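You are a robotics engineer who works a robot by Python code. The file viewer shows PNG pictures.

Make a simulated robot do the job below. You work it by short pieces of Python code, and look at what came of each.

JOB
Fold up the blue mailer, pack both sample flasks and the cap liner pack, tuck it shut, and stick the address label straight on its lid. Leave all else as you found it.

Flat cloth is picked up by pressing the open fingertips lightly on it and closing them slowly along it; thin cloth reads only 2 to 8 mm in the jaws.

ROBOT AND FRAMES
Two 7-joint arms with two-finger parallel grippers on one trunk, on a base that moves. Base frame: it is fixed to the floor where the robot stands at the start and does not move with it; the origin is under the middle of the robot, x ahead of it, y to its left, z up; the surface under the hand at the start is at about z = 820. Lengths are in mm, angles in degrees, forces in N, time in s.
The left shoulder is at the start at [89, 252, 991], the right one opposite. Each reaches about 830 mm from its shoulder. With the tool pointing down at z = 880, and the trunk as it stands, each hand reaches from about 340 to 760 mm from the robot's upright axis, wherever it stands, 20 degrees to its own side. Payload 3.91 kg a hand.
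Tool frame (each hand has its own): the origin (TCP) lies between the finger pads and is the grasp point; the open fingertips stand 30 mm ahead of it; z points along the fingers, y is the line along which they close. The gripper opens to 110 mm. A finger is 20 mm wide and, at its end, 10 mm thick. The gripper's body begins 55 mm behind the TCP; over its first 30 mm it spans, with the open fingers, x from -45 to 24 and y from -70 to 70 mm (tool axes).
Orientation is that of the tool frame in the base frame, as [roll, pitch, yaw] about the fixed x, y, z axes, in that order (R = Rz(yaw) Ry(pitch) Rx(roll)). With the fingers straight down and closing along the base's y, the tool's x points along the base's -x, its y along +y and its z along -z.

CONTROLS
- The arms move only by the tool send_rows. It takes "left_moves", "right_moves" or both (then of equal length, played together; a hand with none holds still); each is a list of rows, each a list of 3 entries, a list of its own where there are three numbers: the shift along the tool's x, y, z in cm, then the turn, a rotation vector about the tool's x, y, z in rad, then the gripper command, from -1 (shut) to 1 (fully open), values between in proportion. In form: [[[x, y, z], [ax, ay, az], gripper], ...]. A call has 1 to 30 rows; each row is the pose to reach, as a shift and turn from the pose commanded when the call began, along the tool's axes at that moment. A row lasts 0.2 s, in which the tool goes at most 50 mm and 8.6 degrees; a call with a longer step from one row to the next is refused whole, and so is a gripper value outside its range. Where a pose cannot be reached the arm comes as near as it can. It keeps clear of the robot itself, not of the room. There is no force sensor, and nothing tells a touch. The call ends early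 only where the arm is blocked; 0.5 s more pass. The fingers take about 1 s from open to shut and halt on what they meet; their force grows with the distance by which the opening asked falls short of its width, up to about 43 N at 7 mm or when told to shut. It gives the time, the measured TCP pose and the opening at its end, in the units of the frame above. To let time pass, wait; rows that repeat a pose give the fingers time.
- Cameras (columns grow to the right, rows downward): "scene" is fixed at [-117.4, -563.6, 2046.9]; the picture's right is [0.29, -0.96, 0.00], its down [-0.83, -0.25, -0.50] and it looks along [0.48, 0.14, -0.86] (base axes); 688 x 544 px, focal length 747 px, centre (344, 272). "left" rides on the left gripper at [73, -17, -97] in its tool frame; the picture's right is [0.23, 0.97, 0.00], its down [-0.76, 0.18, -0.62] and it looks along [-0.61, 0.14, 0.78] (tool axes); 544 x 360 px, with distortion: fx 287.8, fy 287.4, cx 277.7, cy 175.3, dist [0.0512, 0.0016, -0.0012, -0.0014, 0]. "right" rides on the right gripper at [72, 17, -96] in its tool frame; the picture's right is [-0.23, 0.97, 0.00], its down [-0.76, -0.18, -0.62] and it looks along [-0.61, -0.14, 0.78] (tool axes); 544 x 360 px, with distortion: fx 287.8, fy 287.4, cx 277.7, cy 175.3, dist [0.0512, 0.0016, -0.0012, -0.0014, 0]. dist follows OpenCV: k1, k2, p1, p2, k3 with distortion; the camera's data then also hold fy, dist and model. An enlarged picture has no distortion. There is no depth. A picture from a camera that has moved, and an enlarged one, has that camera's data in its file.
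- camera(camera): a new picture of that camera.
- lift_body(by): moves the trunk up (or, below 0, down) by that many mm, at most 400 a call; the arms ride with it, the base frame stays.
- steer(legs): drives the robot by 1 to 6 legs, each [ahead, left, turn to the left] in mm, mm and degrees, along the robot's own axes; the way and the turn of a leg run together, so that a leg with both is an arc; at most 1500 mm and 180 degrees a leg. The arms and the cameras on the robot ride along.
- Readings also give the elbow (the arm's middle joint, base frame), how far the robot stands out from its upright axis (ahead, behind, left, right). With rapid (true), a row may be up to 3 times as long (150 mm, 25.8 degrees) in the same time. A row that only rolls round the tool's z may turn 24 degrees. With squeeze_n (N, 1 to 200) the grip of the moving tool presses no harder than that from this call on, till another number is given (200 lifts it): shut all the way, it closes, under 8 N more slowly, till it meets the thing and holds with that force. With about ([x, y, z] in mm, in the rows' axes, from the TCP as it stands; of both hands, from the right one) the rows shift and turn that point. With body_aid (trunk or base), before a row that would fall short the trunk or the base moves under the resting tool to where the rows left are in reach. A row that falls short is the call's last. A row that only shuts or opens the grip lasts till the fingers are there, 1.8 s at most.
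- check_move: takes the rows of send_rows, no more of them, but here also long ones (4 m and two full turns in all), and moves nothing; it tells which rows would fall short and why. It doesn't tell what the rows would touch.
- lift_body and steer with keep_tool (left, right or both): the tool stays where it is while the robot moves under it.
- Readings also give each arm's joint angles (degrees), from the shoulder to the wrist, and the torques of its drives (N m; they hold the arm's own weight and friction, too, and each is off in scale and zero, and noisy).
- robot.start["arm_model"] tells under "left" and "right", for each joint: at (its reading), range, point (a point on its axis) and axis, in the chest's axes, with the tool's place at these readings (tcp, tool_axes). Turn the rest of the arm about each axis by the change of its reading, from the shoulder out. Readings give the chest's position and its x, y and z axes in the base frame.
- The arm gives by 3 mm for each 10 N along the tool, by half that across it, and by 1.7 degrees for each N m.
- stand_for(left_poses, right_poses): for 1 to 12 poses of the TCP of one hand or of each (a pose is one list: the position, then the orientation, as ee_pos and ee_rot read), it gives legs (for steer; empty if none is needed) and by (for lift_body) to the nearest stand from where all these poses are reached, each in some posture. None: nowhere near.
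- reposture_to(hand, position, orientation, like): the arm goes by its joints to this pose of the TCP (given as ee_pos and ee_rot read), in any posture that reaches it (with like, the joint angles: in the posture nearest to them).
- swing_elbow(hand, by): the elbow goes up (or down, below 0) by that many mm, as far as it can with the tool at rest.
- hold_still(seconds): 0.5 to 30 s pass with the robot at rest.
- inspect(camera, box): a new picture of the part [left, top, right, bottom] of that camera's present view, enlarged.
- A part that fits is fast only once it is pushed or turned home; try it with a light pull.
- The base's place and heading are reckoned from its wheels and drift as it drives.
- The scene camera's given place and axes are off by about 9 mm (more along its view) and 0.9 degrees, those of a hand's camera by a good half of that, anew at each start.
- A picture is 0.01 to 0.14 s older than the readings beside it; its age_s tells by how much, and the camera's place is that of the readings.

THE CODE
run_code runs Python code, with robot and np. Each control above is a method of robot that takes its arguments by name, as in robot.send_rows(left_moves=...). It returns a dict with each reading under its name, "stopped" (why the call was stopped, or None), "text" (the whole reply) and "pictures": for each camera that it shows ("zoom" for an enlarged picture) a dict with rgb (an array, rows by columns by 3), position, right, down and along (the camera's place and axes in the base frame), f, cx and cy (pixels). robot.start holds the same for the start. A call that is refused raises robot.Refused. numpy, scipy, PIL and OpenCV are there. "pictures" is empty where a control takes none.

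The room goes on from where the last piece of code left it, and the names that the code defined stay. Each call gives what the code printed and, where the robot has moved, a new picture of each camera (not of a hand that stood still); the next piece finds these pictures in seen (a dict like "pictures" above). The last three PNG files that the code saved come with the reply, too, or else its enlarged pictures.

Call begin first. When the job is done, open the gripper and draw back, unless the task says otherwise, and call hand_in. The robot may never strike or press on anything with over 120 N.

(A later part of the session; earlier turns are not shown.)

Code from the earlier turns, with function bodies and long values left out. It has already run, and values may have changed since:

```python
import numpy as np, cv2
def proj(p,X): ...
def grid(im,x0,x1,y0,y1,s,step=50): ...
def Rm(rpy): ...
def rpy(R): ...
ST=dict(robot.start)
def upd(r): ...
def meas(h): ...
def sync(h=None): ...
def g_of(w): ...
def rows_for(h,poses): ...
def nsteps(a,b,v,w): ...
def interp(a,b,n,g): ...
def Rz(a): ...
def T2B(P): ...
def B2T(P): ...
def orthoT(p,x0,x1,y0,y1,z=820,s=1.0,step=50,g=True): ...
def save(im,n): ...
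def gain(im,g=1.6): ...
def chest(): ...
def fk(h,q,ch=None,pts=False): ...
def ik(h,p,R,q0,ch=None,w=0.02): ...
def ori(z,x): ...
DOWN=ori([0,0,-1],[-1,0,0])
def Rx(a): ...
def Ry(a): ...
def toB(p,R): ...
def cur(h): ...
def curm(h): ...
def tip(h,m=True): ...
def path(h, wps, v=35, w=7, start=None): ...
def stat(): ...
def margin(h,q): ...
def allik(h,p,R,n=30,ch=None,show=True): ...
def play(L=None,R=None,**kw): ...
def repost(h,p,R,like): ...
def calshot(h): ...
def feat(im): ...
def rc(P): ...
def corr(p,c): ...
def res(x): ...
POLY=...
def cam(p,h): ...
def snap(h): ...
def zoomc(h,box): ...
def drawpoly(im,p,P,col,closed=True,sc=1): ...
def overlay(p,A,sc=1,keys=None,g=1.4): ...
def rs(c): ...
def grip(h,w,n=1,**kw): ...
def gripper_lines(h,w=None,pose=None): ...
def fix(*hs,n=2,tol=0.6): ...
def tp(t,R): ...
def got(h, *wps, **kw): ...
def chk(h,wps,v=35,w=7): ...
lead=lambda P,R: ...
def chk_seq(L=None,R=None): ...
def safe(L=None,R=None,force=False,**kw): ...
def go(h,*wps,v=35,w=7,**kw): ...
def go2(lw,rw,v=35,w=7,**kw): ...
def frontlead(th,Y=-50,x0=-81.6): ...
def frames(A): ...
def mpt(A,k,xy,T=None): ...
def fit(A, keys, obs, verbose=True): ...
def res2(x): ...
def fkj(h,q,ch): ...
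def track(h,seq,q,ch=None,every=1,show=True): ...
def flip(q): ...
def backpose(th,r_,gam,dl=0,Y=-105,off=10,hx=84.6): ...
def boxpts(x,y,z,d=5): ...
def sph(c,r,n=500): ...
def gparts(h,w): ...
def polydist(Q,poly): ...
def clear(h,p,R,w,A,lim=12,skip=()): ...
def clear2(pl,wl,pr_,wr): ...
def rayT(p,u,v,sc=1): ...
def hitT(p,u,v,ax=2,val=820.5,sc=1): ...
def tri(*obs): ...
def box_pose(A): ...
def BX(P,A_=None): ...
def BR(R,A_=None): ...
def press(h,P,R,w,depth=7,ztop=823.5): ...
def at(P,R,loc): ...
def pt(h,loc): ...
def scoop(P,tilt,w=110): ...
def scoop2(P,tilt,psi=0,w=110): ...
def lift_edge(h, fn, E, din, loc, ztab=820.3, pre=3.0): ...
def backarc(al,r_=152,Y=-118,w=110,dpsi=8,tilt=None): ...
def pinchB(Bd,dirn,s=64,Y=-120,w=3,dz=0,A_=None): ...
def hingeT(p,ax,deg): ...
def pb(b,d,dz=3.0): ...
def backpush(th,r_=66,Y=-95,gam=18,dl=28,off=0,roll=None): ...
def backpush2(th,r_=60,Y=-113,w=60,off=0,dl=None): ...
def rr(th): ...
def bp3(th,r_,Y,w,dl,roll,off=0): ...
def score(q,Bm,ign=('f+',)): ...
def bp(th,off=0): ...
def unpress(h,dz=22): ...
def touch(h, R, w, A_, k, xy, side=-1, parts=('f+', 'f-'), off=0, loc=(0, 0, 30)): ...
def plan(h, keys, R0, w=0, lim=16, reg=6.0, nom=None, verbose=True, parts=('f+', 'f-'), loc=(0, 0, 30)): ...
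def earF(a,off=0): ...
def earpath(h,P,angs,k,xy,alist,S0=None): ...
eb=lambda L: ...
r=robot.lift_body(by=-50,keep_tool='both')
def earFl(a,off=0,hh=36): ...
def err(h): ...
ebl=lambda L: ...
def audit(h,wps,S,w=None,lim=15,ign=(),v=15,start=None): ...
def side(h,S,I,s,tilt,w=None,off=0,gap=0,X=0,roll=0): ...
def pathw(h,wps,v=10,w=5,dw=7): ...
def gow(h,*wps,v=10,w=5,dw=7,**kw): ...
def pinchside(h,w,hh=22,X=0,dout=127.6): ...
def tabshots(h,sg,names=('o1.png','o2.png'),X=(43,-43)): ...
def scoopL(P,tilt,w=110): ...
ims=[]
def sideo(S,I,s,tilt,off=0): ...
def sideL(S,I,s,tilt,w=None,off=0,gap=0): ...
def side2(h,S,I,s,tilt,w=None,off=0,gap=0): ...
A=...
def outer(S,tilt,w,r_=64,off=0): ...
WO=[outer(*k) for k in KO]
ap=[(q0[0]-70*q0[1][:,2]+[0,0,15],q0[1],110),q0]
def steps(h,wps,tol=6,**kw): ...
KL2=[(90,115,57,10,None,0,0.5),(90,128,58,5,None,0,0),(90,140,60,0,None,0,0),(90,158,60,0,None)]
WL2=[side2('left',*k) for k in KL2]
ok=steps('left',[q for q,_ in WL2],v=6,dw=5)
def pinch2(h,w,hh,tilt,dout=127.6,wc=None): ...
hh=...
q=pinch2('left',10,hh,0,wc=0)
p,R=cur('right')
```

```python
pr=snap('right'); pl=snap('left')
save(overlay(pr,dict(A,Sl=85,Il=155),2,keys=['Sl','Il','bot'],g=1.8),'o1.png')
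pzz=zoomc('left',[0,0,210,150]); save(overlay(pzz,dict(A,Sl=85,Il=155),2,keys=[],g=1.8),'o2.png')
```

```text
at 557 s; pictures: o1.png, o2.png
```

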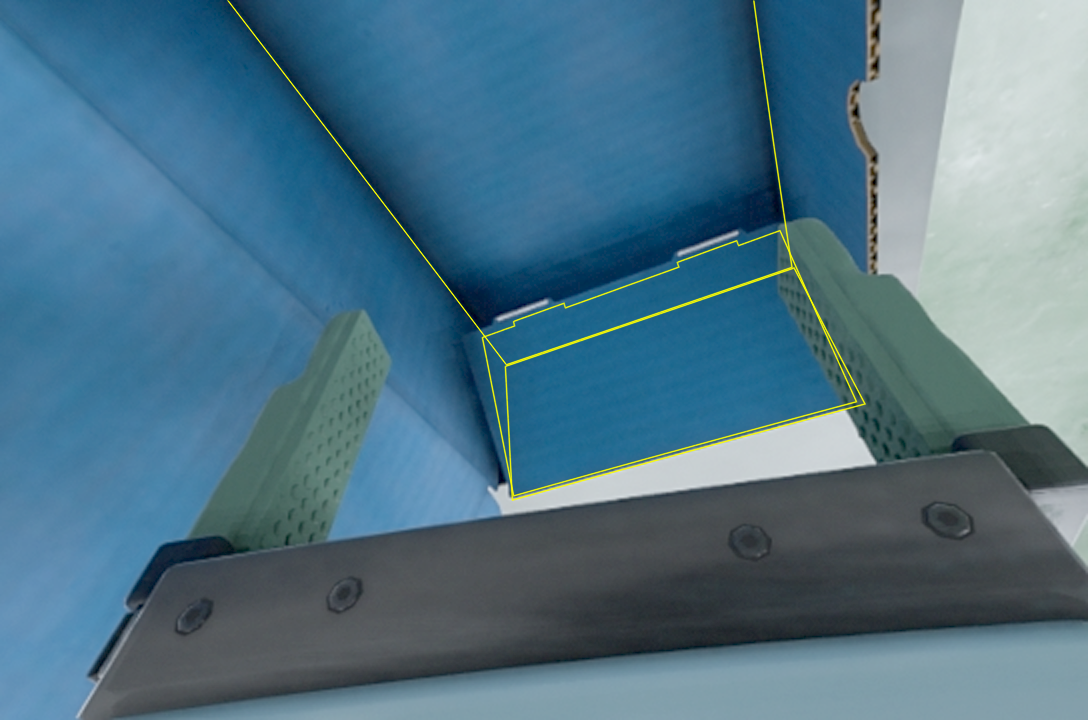

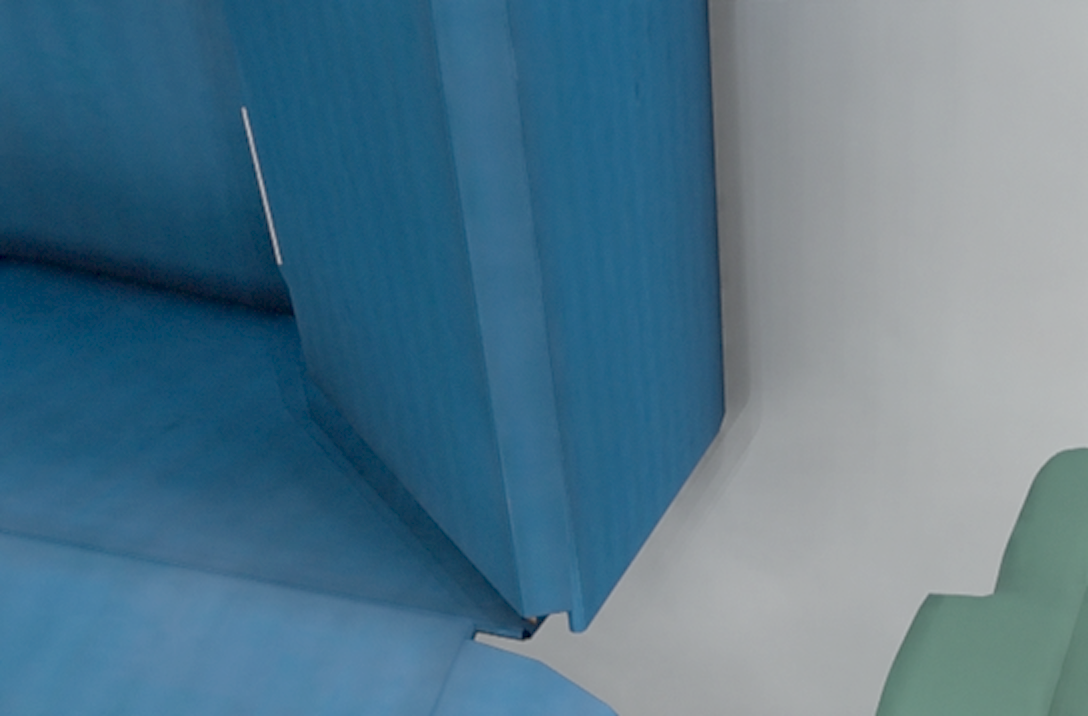

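```python
A=fit(dict(A,Sl=87,Il=152),['x','y','Sl','Il'],[(pr,2,[(465,336,'Il',(75.5,296.5,-1.5)),(708,243,'Il',(-43,298,-1.5)),(522,311,'Il',(43,298,-1.5))]),(pzz,2,[(724,416,'bot',(81.6,127,-1.5)),(582,630,'Sl',(82.5,209,-1.5)),(304,374,'Il',(75.5,296.5,-1.5))])])
go('right',(BX([0,-55,960]),BR(Rx(18)@Rz(-275)@DOWN),110))
q=pinch2('left',60,40,0,dout=135); print(clear('left',q[0],q[1],60,A,15),clear2(pinch2('left',40,10,0),40,curm('right'),110),clear2(q,60,curm('right'),110))
go('left',(q[0]+[0,0,75],q[1],60)); sync('left'); go('left',q,v=15); fix('left',n=1)
ims=[]
steps('left',[pinch2('left',w_,h_,0,dout=d_) for w_,h_,d_ in((45,32,130),(32,22,128),(24,18,127.6))],v=4,dw=4)
for w_ in(18,14,10.5):
    gow('left',pinch2('left',w_,18,0),v=3,dw=4); grip('left',w_,2); print(w_,ST['left_grip_width'],err('left'),np.array(ST['left_joint torques'])); ims.append(tabshots('right',1))
save(np.vstack(ims),'o1.png')
```

```text
{'x': 1.4, 'y': -85.8, 'Sl': 86.2, 'Il': 137.2} res [-7.  -4.6 -2.4 -5.9 -2.4 -5.5  1.4 -5.5  4.1 -0.3  1.   2.1]
{'f+:EBl': 15, 'f+:Sl': 2, 'f+:Ml': 2, 'f+:Il': 9, 'f-:Il': -1} 75 74
!! stopped in row 5 (left hand): the arm was blocked; the commanded pose is now the measured one ['stopped in row 5 (left hand): the arm was blocked; the commanded pose is now the measured one']
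Traceback (most recent call last):
  File "code98", line 5, in <module>
    go('left',(q[0]+[0,0,75],q[1],60)); sync('left'); go('left',q,v=15); fix('left',n=1)
                                                      ~~^^^^^^^^^^^^^^^
  File "code21", line 12, in go
    return safe(**{'L' if h=='left' else 'R':path(h,wps,v,w)},**kw)
  File "code21", line 10, in safe
    return play(L,R,**kw)
  File "code11", line 16, in play
    raise RuntimeError('move ended early')
RuntimeError: move ended early
at 562 s; pictures: scene, right, left
```

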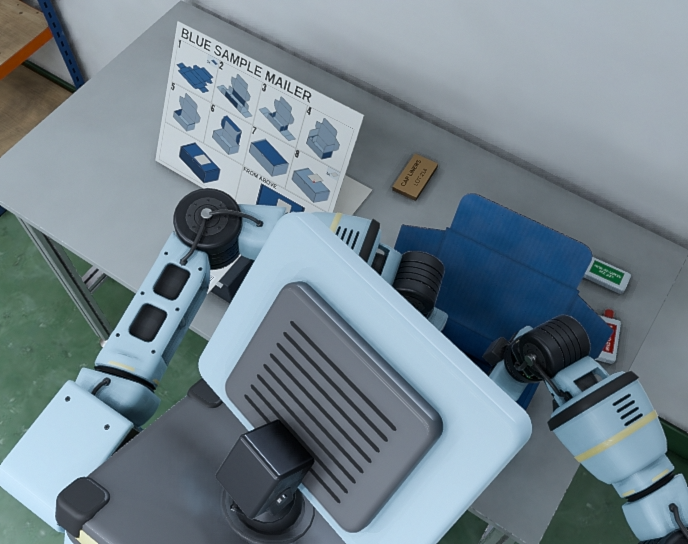

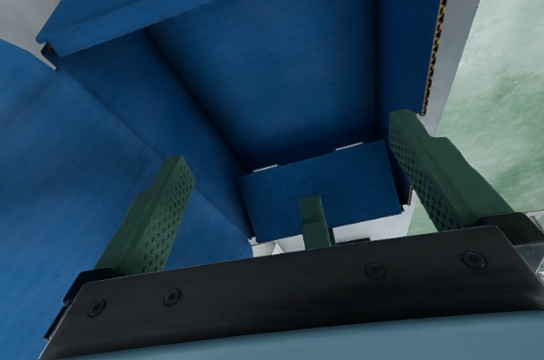

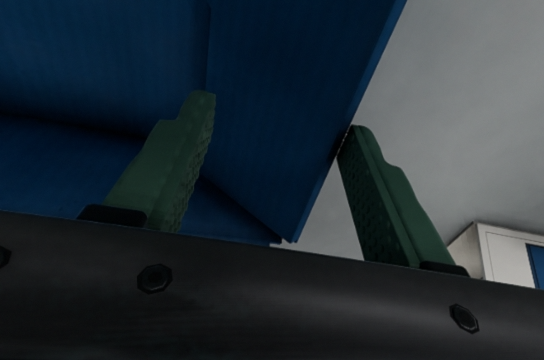

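```python
print(ST['text']); stat()
p,R=cur('left'); go('left',(p+[0,0,30],R,100),v=10)
pl=snap('left'); pr=snap('right')
save(overlay(pl,A,2,keys=['Sl','Il','Ml'],g=2),'o1.png'); save(overlay(pr,A,2,keys=['Sl','Il','bot'],g=2),'o2.png')
```

```text
time: 562.4
left_ee_pos: [403.7, -489.2, 931.6]
left_ee_rot: [177.7, 0.6, 166.3]
left_grip_width: 60.1
left_joint angles: [125.2, 16.8, -99.9, 92.3, -84.3, 84.3, -102.8]
left_joint torques: [15.17, -0.03, 8.38, -0.07, -0.09, -0.25, 0.01]
left_elbow: [375.0, -189.0, 1159.1]
right_ee_pos: [359.6, -644.2, 961.2]
right_ee_rot: [178.3, 17.8, -109.3]
right_grip_width: 109.8
right_joint angles: [111.8, 38.2, -79.0, 102.3, -84.4, 82.4, 156.0]
right_joint torques: [17.51, 0.42, 8.59, 0.5, 0.06, -0.23, -0.02]
right_elbow: [113.4, -904.1, 1101.9]
left joints allow a turn about the tool's z of: [70.0, -280.0]
trunk travel left (down, up): [-389.0, 125.0]
robot x, y, heading: [-90.2, -387.8, -16.5]
stands out: [577.0, 295.0, 385.0, 505.0]
chest position: [-46.3, -401.1, 1133.9]
chest axes: [[0.8482, -0.2493, -0.4673], [0.282, 0.9594, 0.0001], [0.4483, -0.1318, 0.8841]]
stopped in row 5 (left hand): the arm was blocked; the commanded pose is now the measured one
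left tcp [  3.3  18.3 931.6] tip [  3.6  19.5 901.6] err [0. 0. 0.] aerr [0. 0. 0.] w 60.1 q [ 125.2   16.8  -99.9   92.3  -84.3   84.3 -102.8]
right tcp [   5.1 -142.9  961.2] tip [   4.6 -133.7  932.6] err [ 1.  -2.1  1.2] aerr [-0.1  0.1 -0.3] w 109.8 q [111.8  38.2 -79.  102.3 -84.4  82.4 156. ]
at 563 s; pictures: scene, left, o1.png, o2.png
```

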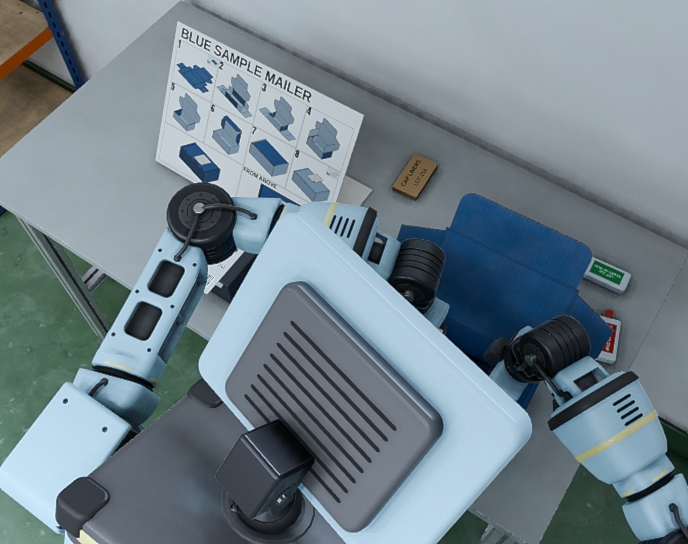

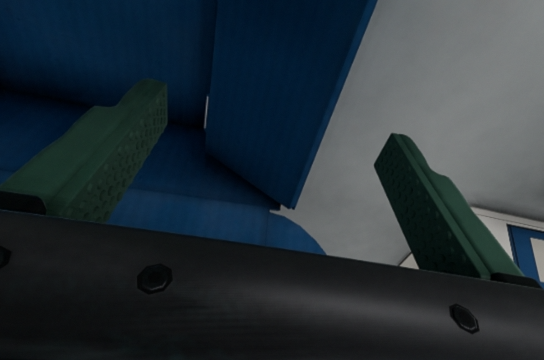

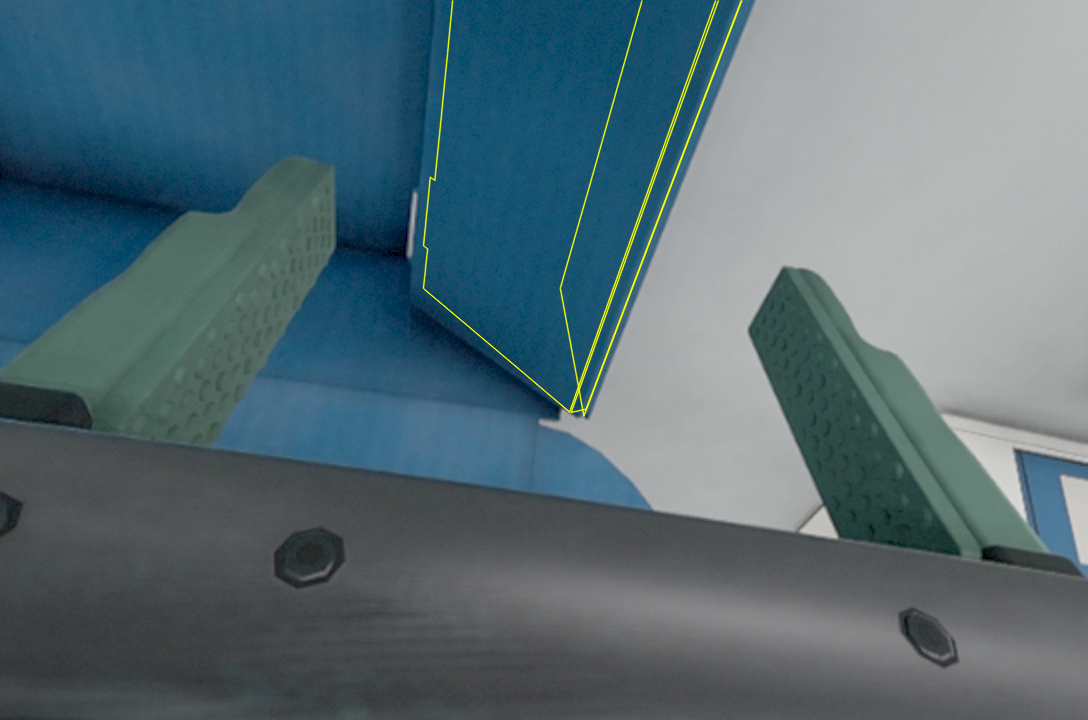

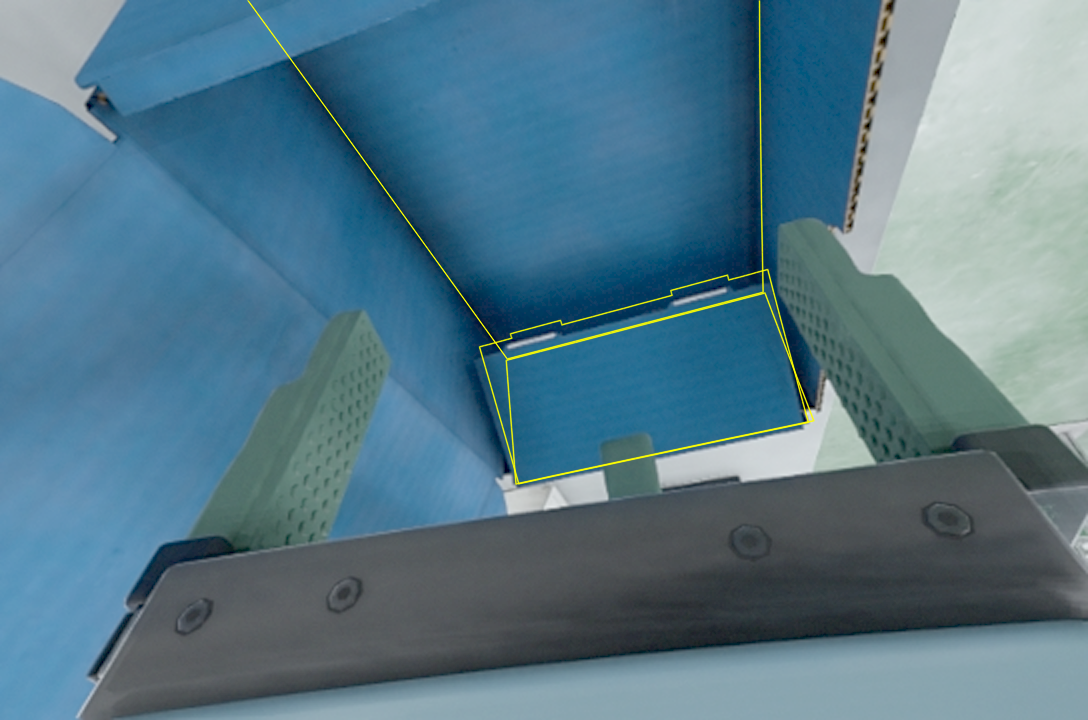

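```python
A.update(Il=130,Sl=85)
q=pinch2('left',84,58,0,dout=147); print(clear('left',q[0],q[1],84,A,25))
go('left',(q[0]+[0,0,45],q[1],84),v=10); sync('left'); go('left',(q[0]+[0,0,45],q[1],84))
ok=steps('left',[(q[0]+[0,0,22],q[1],84),q],v=6)
W2=[side2('left',*k)[0] for k in[(88,130,58,0,None,0,3),(90,142,60,0,None,0,0),(90,156,62,0,None)]]
ok=ok and steps('left',W2,v=5,dw=5)
ims=[]
if ok and steps('left',[pinch2('left',28,21,0),pinch2('left',23,18,0)],v=3,dw=4):
    for w_ in(18,14,10.5):
        gow('left',pinch2('left',w_,18,0),v=3,dw=4); grip('left',w_,2); print(w_,ST['left_grip_width'],err('left'),np.array(ST['left_joint torques'])); ims.append(tabshots('right',1))
    save(np.vstack(ims),'o1.png')
```

```text
{'f+:Sl': 12, 'f+:Ml': 12, 'f+:Il': 18, 'f-:Il': 12}
0 err [ 1.9  1.7 -0.1] w 83.8
1 err [ 2.8  0.6 -1.6] w 83.8
0 err [ 2.1 -0.2 -0.1] w 55.8
1 err [ 0.5  3.2 -1.7] w 47.2
2 err [ 1.   1.1 -2. ] w 33.6
0 err [ 1.6 -0.  -1.8] w 27.7
1 err [ 3.6 -0.6 -0.8] w 23.2
18 17.2 [ 1.8  1.7 -0.2] [17.7 -1.1  9.8  0.1 -0.1  0.1  0.1]
14 14.2 [ 1.8  1.5 -1.4] [17.6 -0.3  9.7  0.4 -0.2  0.   0.1]
10.5 10.6 [ 1.4  1.  -1.1] [17.6 -0.7  9.6  0.3 -0.2  0.1  0.1]
at 578 s; pictures: scene, left, o1.png
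```

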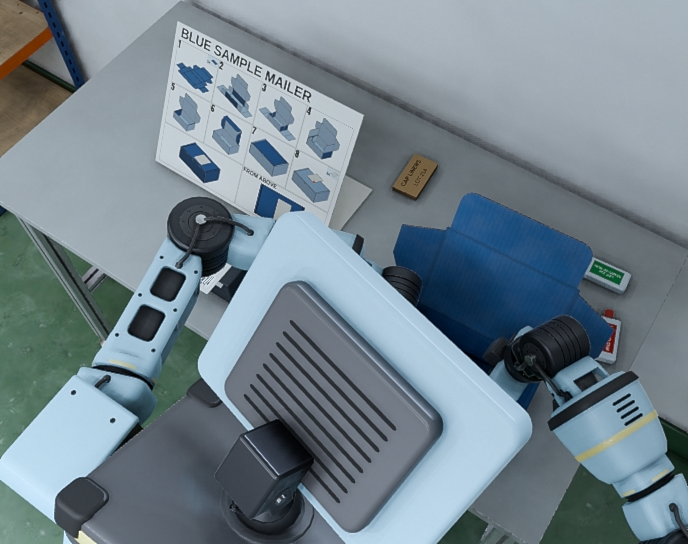

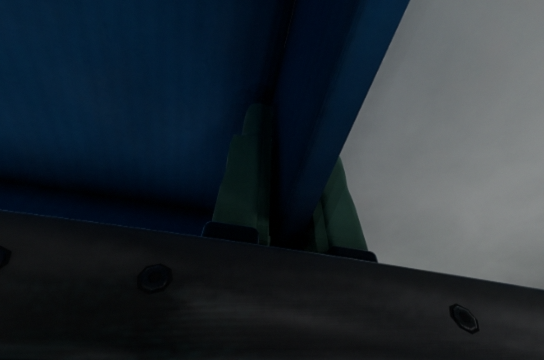

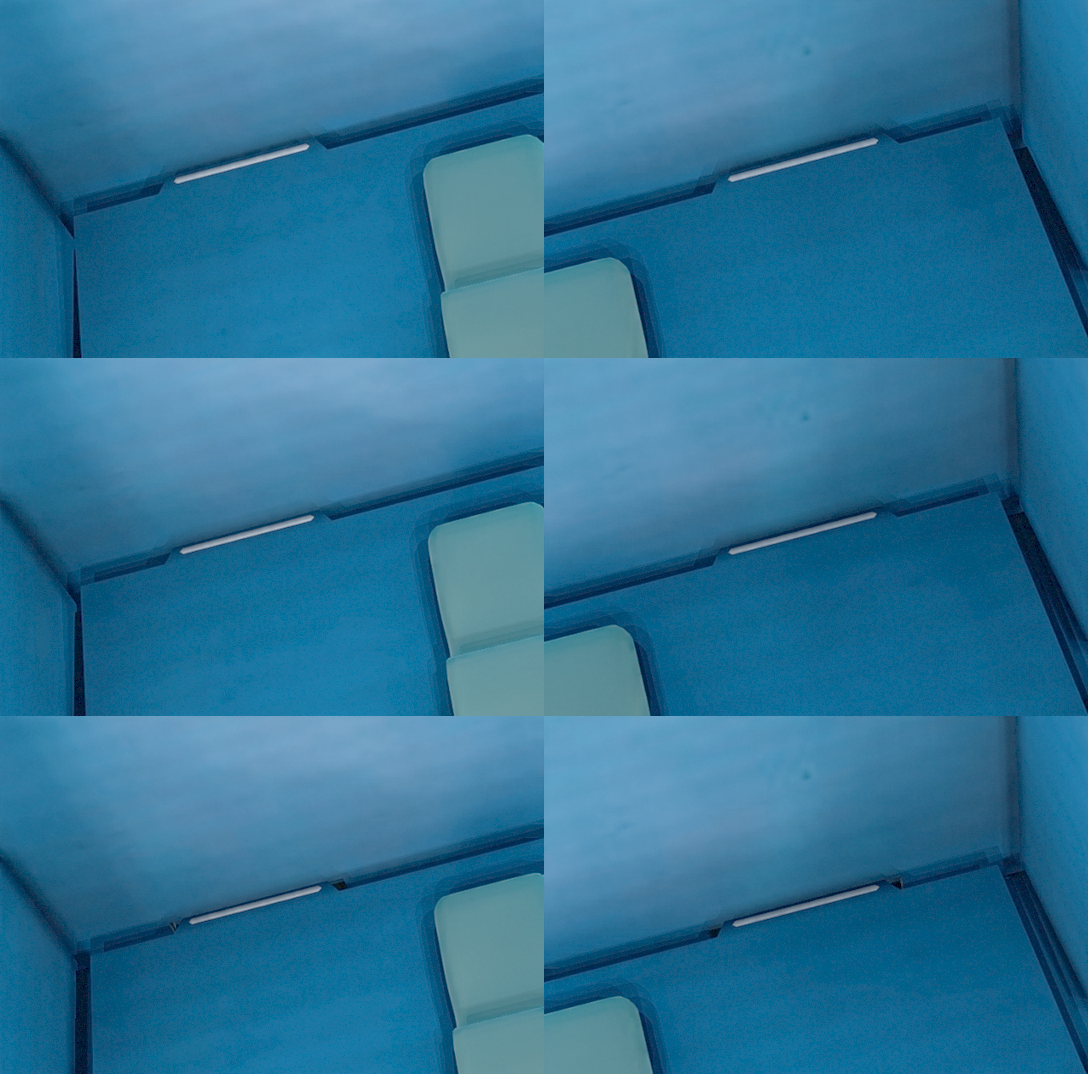

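```python
grip('left',9.8,4); print(ST['left_grip_width']); ims=[tabshots('right',1)]
for h_ in(14,10,7,4,2,0,-2,-4):
    go('left',pinch2('left',10,h_,0,wc=9.8),v=2); e=err('left'); print(h_,'tip h %.1f'%(tip('left')[2]-822.5),ST['left_grip_width'],e,np.array(ST['left_joint torques']))
    if h_==7: ims.append(tabshots('right',1))
    if e[2]>7: break
ims.append(tabshots('right',1)); save(np.vstack(ims),'o1.png')
```

```text
9.8
14 tip h 13.6 9.9 [ 2.3  1.4 -0.4] [16.7 -1.4  9.3  0.2 -0.2 -0.2  0.1]
10 tip h 9.1 9.8 [ 1.7  0.7 -0.9] [16.5 -0.8  9.3  0.6 -0.2 -0.   0.1]
7 tip h 8.0 9.8 [1.2 1.8 1. ] [16.4 -1.2  9.   0.1 -0.2 -0.1  0. ]
4 tip h 4.0 9.8 [1.5 1.7 0. ] [16.4 -0.8  9.   0.4 -0.2 -0.1  0.1]
2 tip h 1.8 9.8 [ 0.3  2.  -0.2] [16.7 -1.1  9.1  0.3 -0.2 -0.   0. ]
0 tip h 0.5 9.8 [2.7 1.9 0.5] [16.1 -0.3  8.5  0.7 -0.2  0.   0. ]
-2 tip h 0.5 9.8 [2.7 1.9 2.5] [14.4 -1.5  7.5  0.1 -0.3 -0.2 -0. ]
-4 tip h 0.4 9.8 [2.7 1.9 4.4] [12.9 -1.4  6.3 -0.2 -0.5 -0.3  0. ]
at 584 s; pictures: scene, left, o1.png
```

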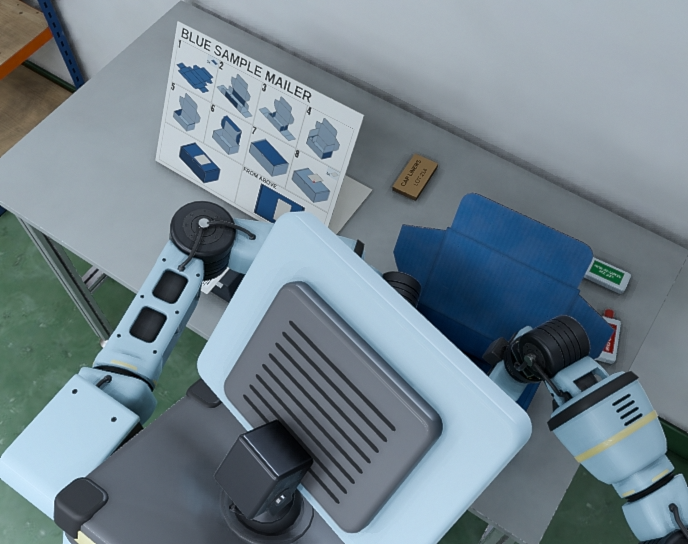

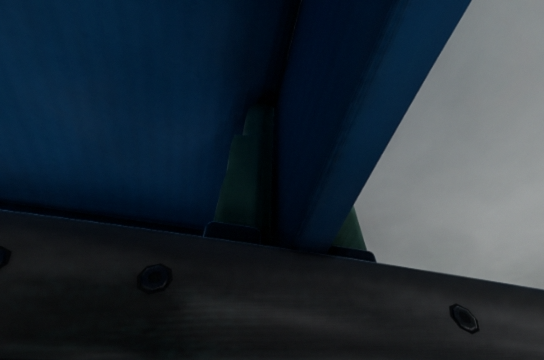

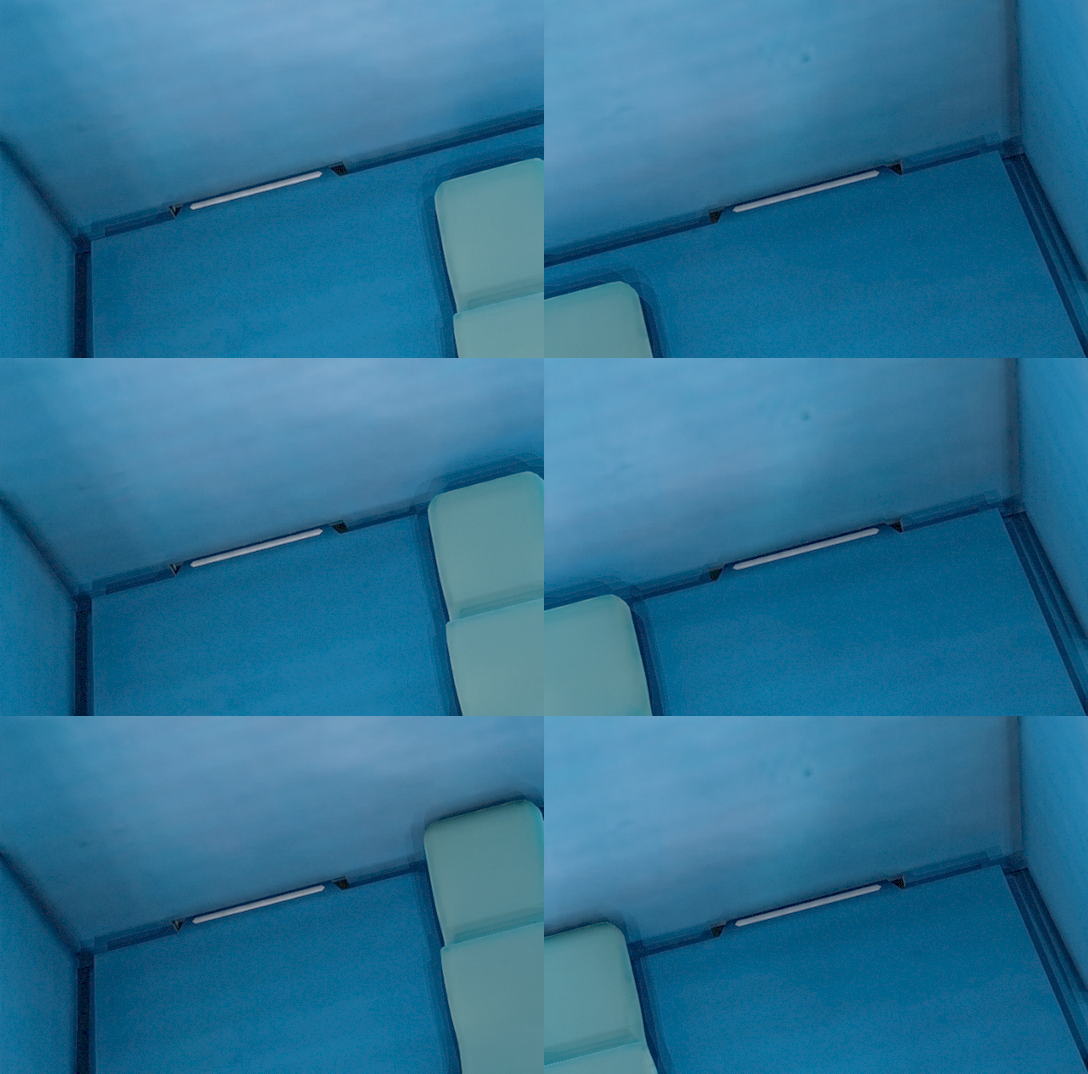

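```python
grip('left',0,5,squeeze_n=35); print(ST['left_grip_width'],err('left')); ims=[tabshots('right',1)]
go('left',pinch2('left',10,-0.5,0,wc=0),v=2)
grip('left',15,4,squeeze_n=20); print(ST['left_grip_width']); ims.append(tabshots('right',1))
go('left',pinch2('left',10,6,0,wc=15),v=2)
grip('left',24,4); upd(robot.hold_still(seconds=1)); ims.append(tabshots('right',1)); save(np.vstack(ims),'o1.png')
save(overlay(snap('left'),A,1.5,keys=[],g=2.2),'o2.png')
```

```text
8.6 [2.8 2.  4.5]
16.3
at 591 s; pictures: scene, left, o1.png, o2.png
```

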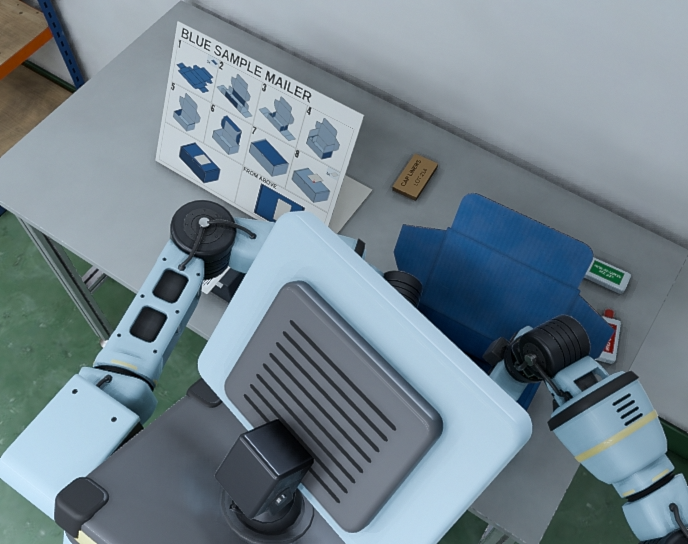

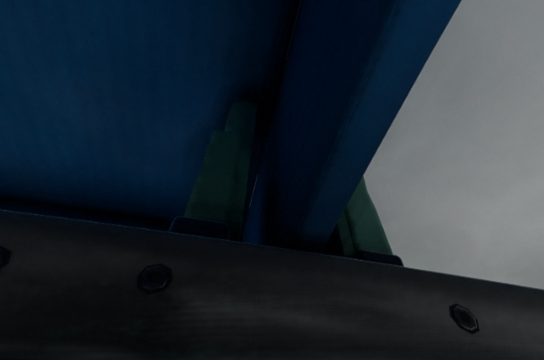

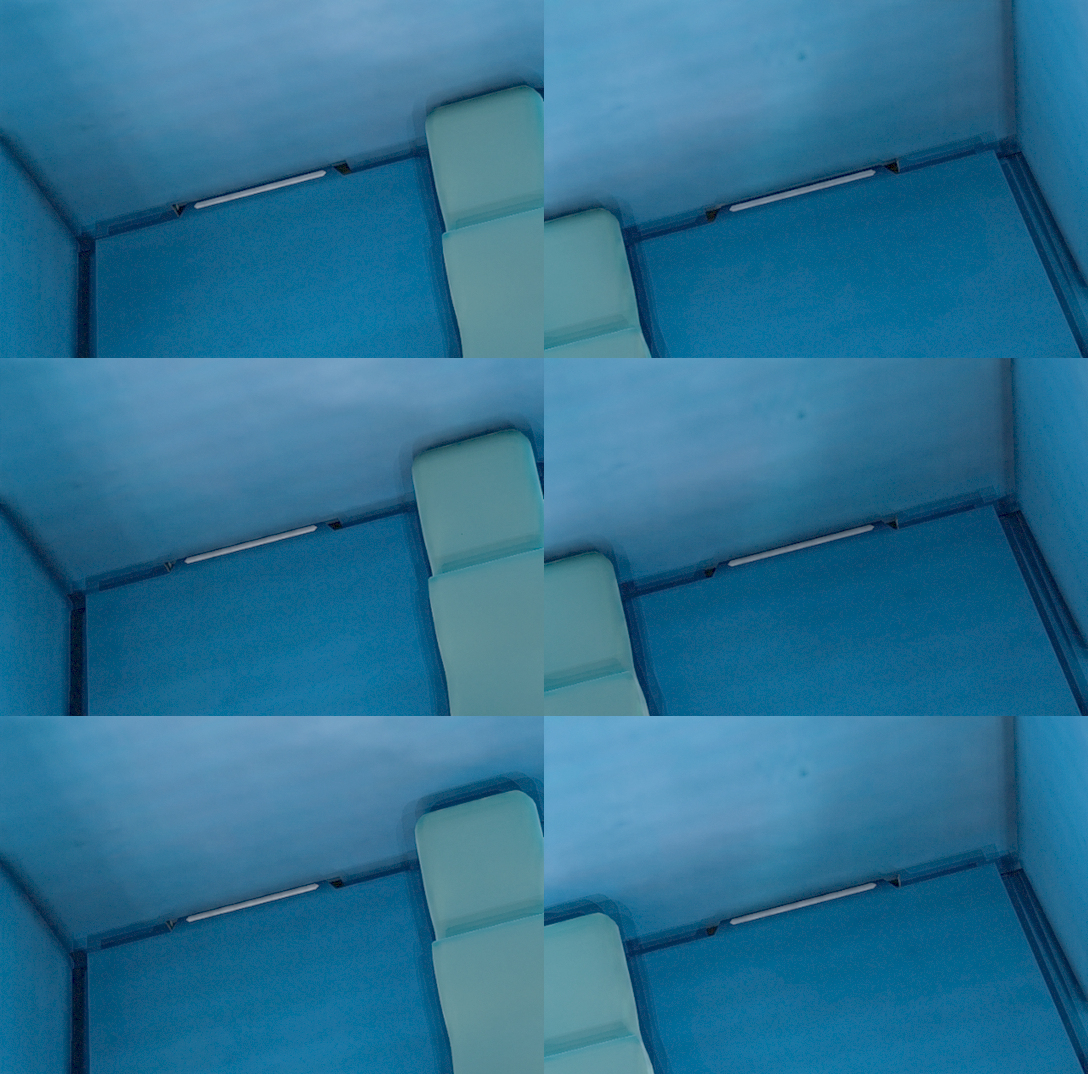

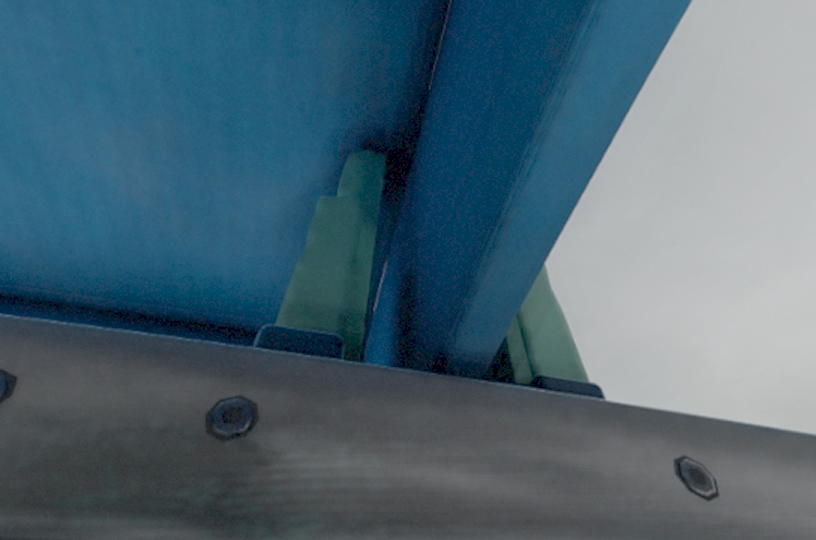

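```python
stat()
import inspect as _i
print(A)
```

```text
left tcp [ -3.5  37.  857. ] tip [ -3.4  37.1 827. ] err [ 1.   0.4 -1.5] aerr [ 0.2 -0.1 -0. ] w 24.2 q [ 117.4   20.3 -103.3   94.5  -91.5   76.8 -103. ]
right tcp [   4.9 -142.4  960. ] tip [   4.4 -133.2  931.5] err [ 0.9 -1.6  0. ] aerr [-0.1  0.2 -0. ] w 109.8 q [111.4  38.2 -79.2 102.2 -84.6  82.2 155.8]
{'F': 88.12173292203258, 'B': 85.05456717977101, 'L': -22.90771960849828, 'T': 1.7073243295685843, 'EFl': 94.52299220150205, 'EFr': 95.28053847425618, 'EBl': 93.23433721057825, 'EBr': 96.24542922673751, 'Sl': 85, 'Sr': 87.5, 'Il': 130, 'Ir': 180, 'Dl': 0, 'Dr': 2.915428392875478, 'x': 1.4425976718429303, 'y': -85.82256643788803, 'yaw': 2.748956266954395}
at 591 s; pictures: none, as the robot has not moved
```

```python
grip('left',40,3)
p,R=cur('left')
go('left',(p+[0,0,50],R,40),(p+[0,0,110],R,40),v=20)
A.update(Sl=88,Il=180)
stat()
```

```text
left tcp [ -5.5  36.  969. ] tip [ -5.4  36.1 939. ] err [-1.1 -0.6  0.5] aerr [ 0.2 -0.2 -0. ] w 40.2 q [ 127.8   21.8  -96.9   96.8  -81.4   85.8 -103.3]
right tcp [   4.9 -142.4  960. ] tip [   4.3 -133.2  931.5] err [ 0.8 -1.6  0. ] aerr [-0.1  0.2 -0. ] w 109.8 q [111.8  38.2 -79.1 102.3 -84.4  82.4 156. ]
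at 594 s; pictures: scene, left
```

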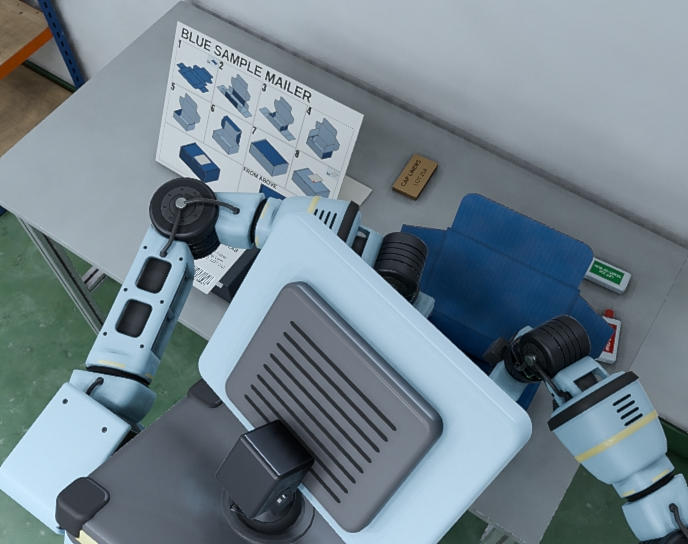

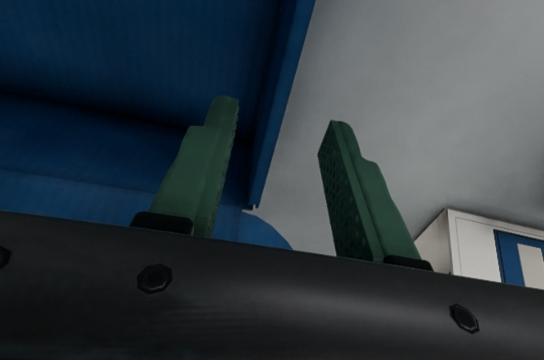

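```python
p=snap('right'); save(overlay(p,A,2),'o1.png'); 
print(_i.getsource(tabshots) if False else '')
from PIL import Image
save(gain(p['rgb']) if callable(gain) else p['rgb'],'o2.png')
```

```text
at 594 s; pictures: o1.png, o2.png
```

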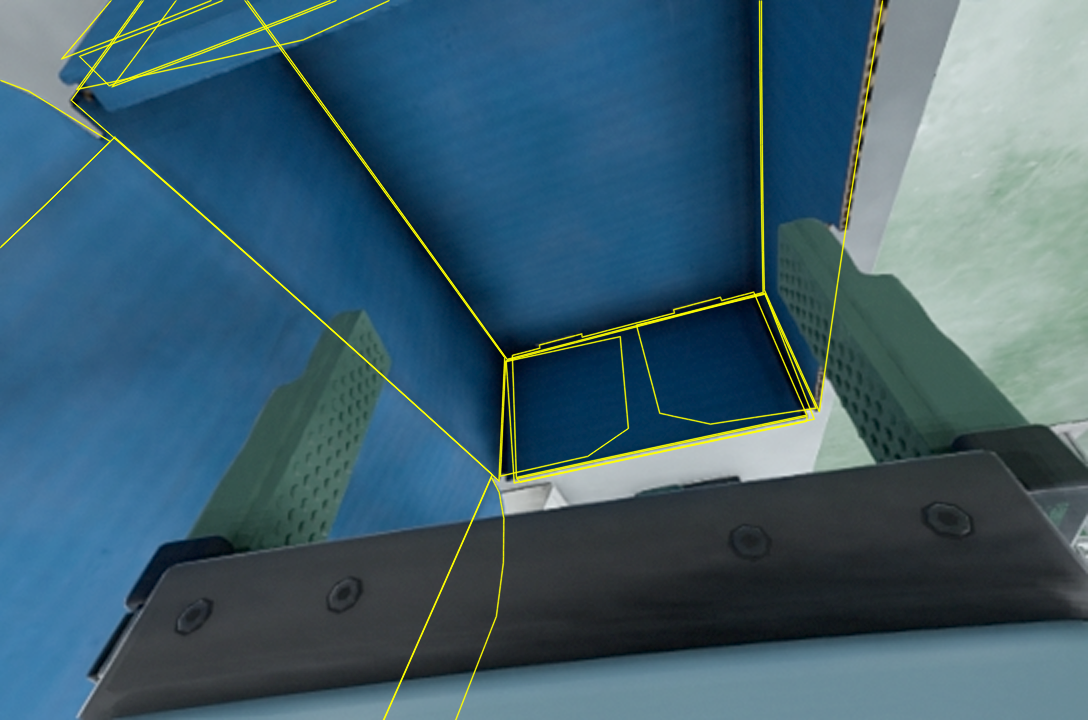

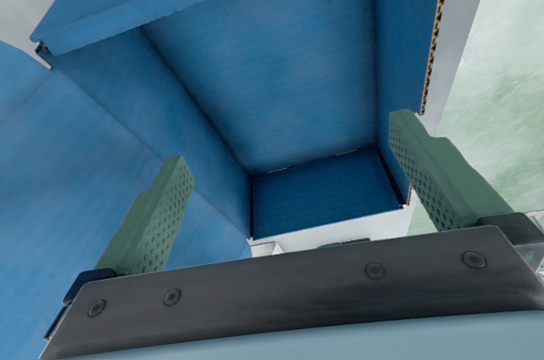

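```python
z=zoomc('right',[235,130,425,255]); save(gain(z['rgb']),'o1.png')
tabshots('right',1,names=('o2.png','o3.png'))
```

```text
at 594 s; pictures: o1.png
```

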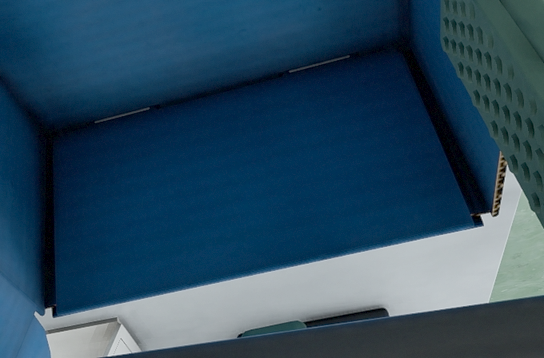

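```python
z=zoomc('right',[255,155,305,188]); save(gain(z['rgb'],2.2) if True else 0,'o1.png')
z=zoomc('right',[322,135,372,168]); save(gain(z['rgb'],2.2),'o2.png')
```

```text
at 594 s; pictures: o1.png, o2.png
```

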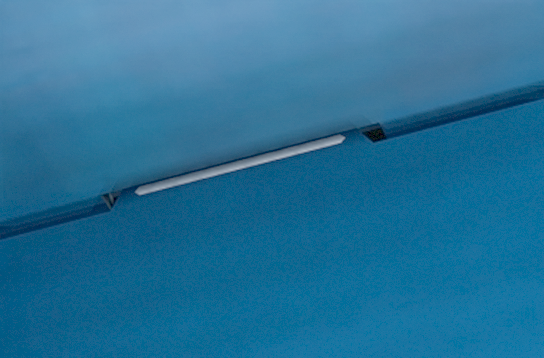

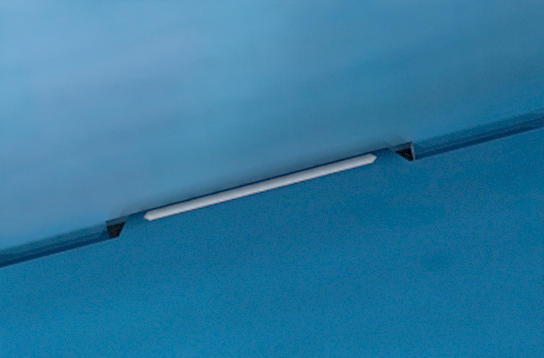

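```python
print(BX([0,122.3,908]))
p,R=cur('left')
grip('left',0,5,squeeze_n=20)
sync('left')
P=BX([0,122.3,925])
got('left',(P,R,0),v=15)
fix('left',n=2)
for zz in (912,906,901,897):
    got('left',(BX([0,122.3,zz]),R,0),v=6)
    print(zz, tip('left').round(1), err('left'))
got('left',(BX([0,122.3,925]),R,0),(BX([0,122.3,975]),R,0),v=20)
z=zoomc('right',[255,155,305,188]); save(gain(z['rgb'],2.2) if True else 0,'o1.png')
z=zoomc('right',[322,135,372,168]); save(gain(z['rgb'],2.2),'o2.png')
```

```text
[ -4.4  36.3 908. ]
912 [ -3.5  36.6 911.4] [ 0.9  0.3 -0.6]
906 [ -3.8  37.2 907.4] [0.5 0.8 1.4]
901 [ -3.5  35.4 906.1] [ 0.8 -0.9  5.1]
897 [ -3.5  35.2 905.8] [ 0.8 -1.   8.8]
at 603 s; pictures: scene, left, o1.png, o2.png
```

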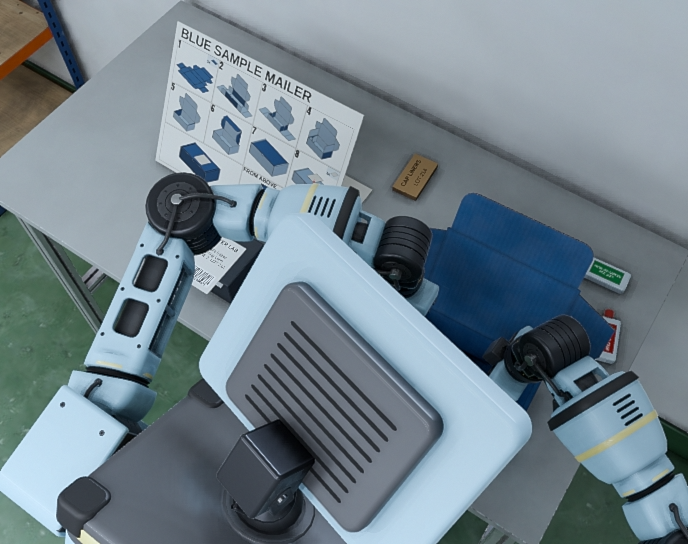

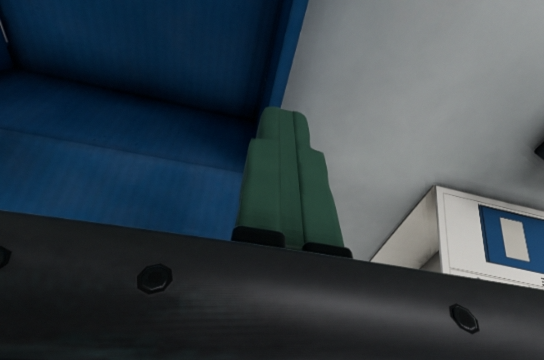

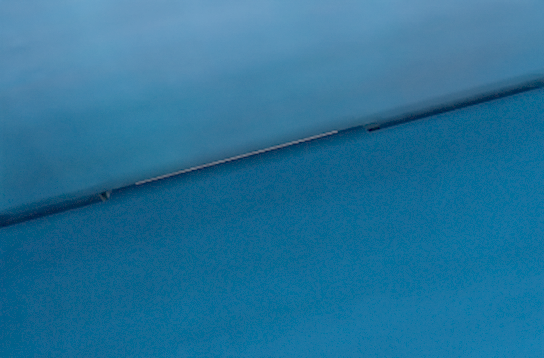

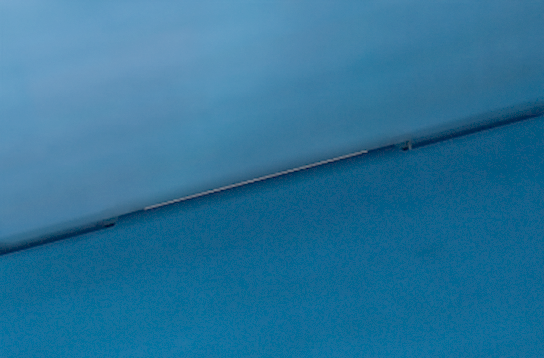

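```python
print({k:np.round(POLY[k],1).tolist() for k in ('L','T','Dr')})
p,R=cur('right')
go('right',(np.array([-10,-200,1010.]),BR(Rz(-270)@DOWN),110),v=25)
go('right',(np.array([-20,-260,1040.]),BR(Rz(-180)@DOWN),110),v=25,w=12)
go('right',(np.array([-20,-300,1060.]),BR(Rz(-90)@DOWN),110),v=25,w=12)
stat()
r=robot.hold_still(seconds=0.5); print(r['text'])
```

```text
{'L': [[165.0, -112.8], [322.0, -112.8], [322.0, 112.8], [165.0, 112.8]], 'T': [[322.0, -108.4], [380.0, -108.4], [392.0, -103.0], [398.0, -90.0], [398.0, 90.0], [392.0, 103.0], [380.0, 108.4], [322.0, 108.4]], 'Dr': [[166.5, -112.8], [170.0, -128.0], [180.0, -146.0], [201.0, -168.0], [229.0, -187.0], [286.0, -187.0], [314.0, -112.8]]}
Traceback (most recent call last):
  File "code109", line 4, in <module>
    go('right',(np.array([-20,-260,1040.]),BR(Rz(-180)@DOWN),110),v=25,w=12)
    ~~^^^^^^^^^^^^^^^^^^^^^^^^^^^^^^^^^^^^^^^^^^^^^^^^^^^^^^^^^^^^^^^^^^^^^^
  File "code21", line 12, in go
    return safe(**{'L' if h=='left' else 'R':path(h,wps,v,w)},**kw)
  File "code21", line 10, in safe
    return play(L,R,**kw)
  File "code11", line 8, in play
    r=robot.send_rows(**args,**kw); upd(r)
Refused: row 1 steps farther than a row can; nothing moved
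at 605 s; pictures: scene, right
```

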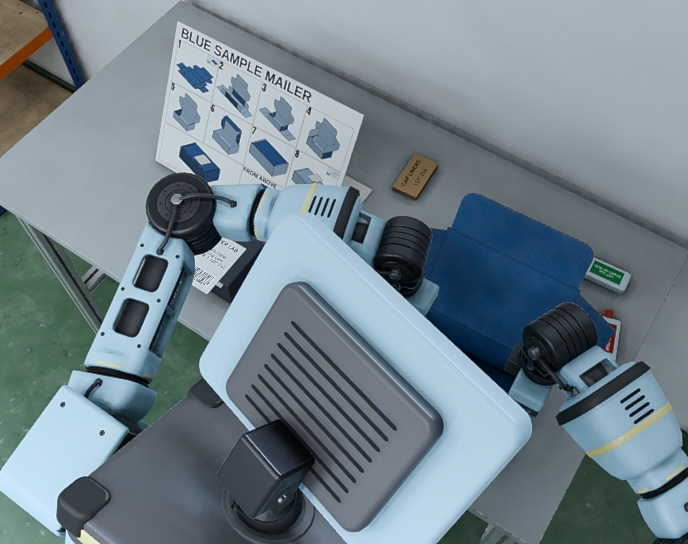

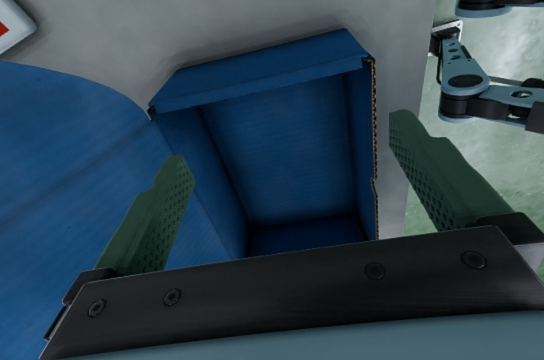

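```python
go('right',(np.array([-20,-260,1040.]),BR(Rz(-180)@DOWN),110),v=25,w=8)
go('right',(np.array([-20,-300,1060.]),BR(Rz(-90)@DOWN),110),v=25,w=8)
go('right',(np.array([0,-320,1060.]),BR(Rz(0)@DOWN),110),v=25,w=8)
stat()
r=robot.hold_still(seconds=0.5); print(r['text'])
```

```text
left tcp [  -2.1   36.7 1004. ] tip [ -2.1  36.8 974. ] err [ 2.3  0.4 -1. ] aerr [ 0.1 -0.1  0.1] w 0.1 q [ 129.1   21.2  -95.7   94.6  -78.9   87.9 -104.7]
right tcp [   0.7 -319.3 1061. ] tip [   0.7 -319.3 1031. ] err [0.7 0.7 1. ] aerr [-0.1  0.1 -0.2] w 109.8 q [ 122.3   52.9  -77.2  100.9  -83.4  106.2 -133.1]
time: 613.5
left_ee_pos: [403.7, -470.0, 1004.0]
left_ee_rot: [179.9, 0.2, 166.1]
left_grip_width: 0.1
left_joint angles: [129.1, 21.2, -95.7, 94.6, -78.9, 87.9, -104.7]
left_joint torques: [17.47, -0.62, 9.6, -0.98, -0.1, -0.02, 0.05]
left_elbow: [368.3, -165.2, 1200.3]
right_ee_pos: [305.3, -811.9, 1061.0]
right_ee_rot: [-179.9, 0.1, 165.9]
right_grip_width: 109.8
right_joint angles: [122.3, 52.8, -77.2, 101.0, -83.4, 106.2, -132.9]
right_joint torques: [16.62, -1.32, 8.34, 0.16, -0.08, 0.07, 0.04]
right_elbow: [40.2, -948.9, 1161.4]
trunk travel left (down, up): [-399.0, 116.0]
robot x, y, heading: [-90.2, -387.8, -16.5]
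stands out: [553.0, 292.0, 408.0, 573.0]
chest position: [-46.4, -400.2, 1143.8]
chest axes: [[0.8553, -0.2514, -0.453], [0.282, 0.9594, 0.0], [0.4346, -0.1277, 0.8915]]
at 613 s; pictures: scene, right
```

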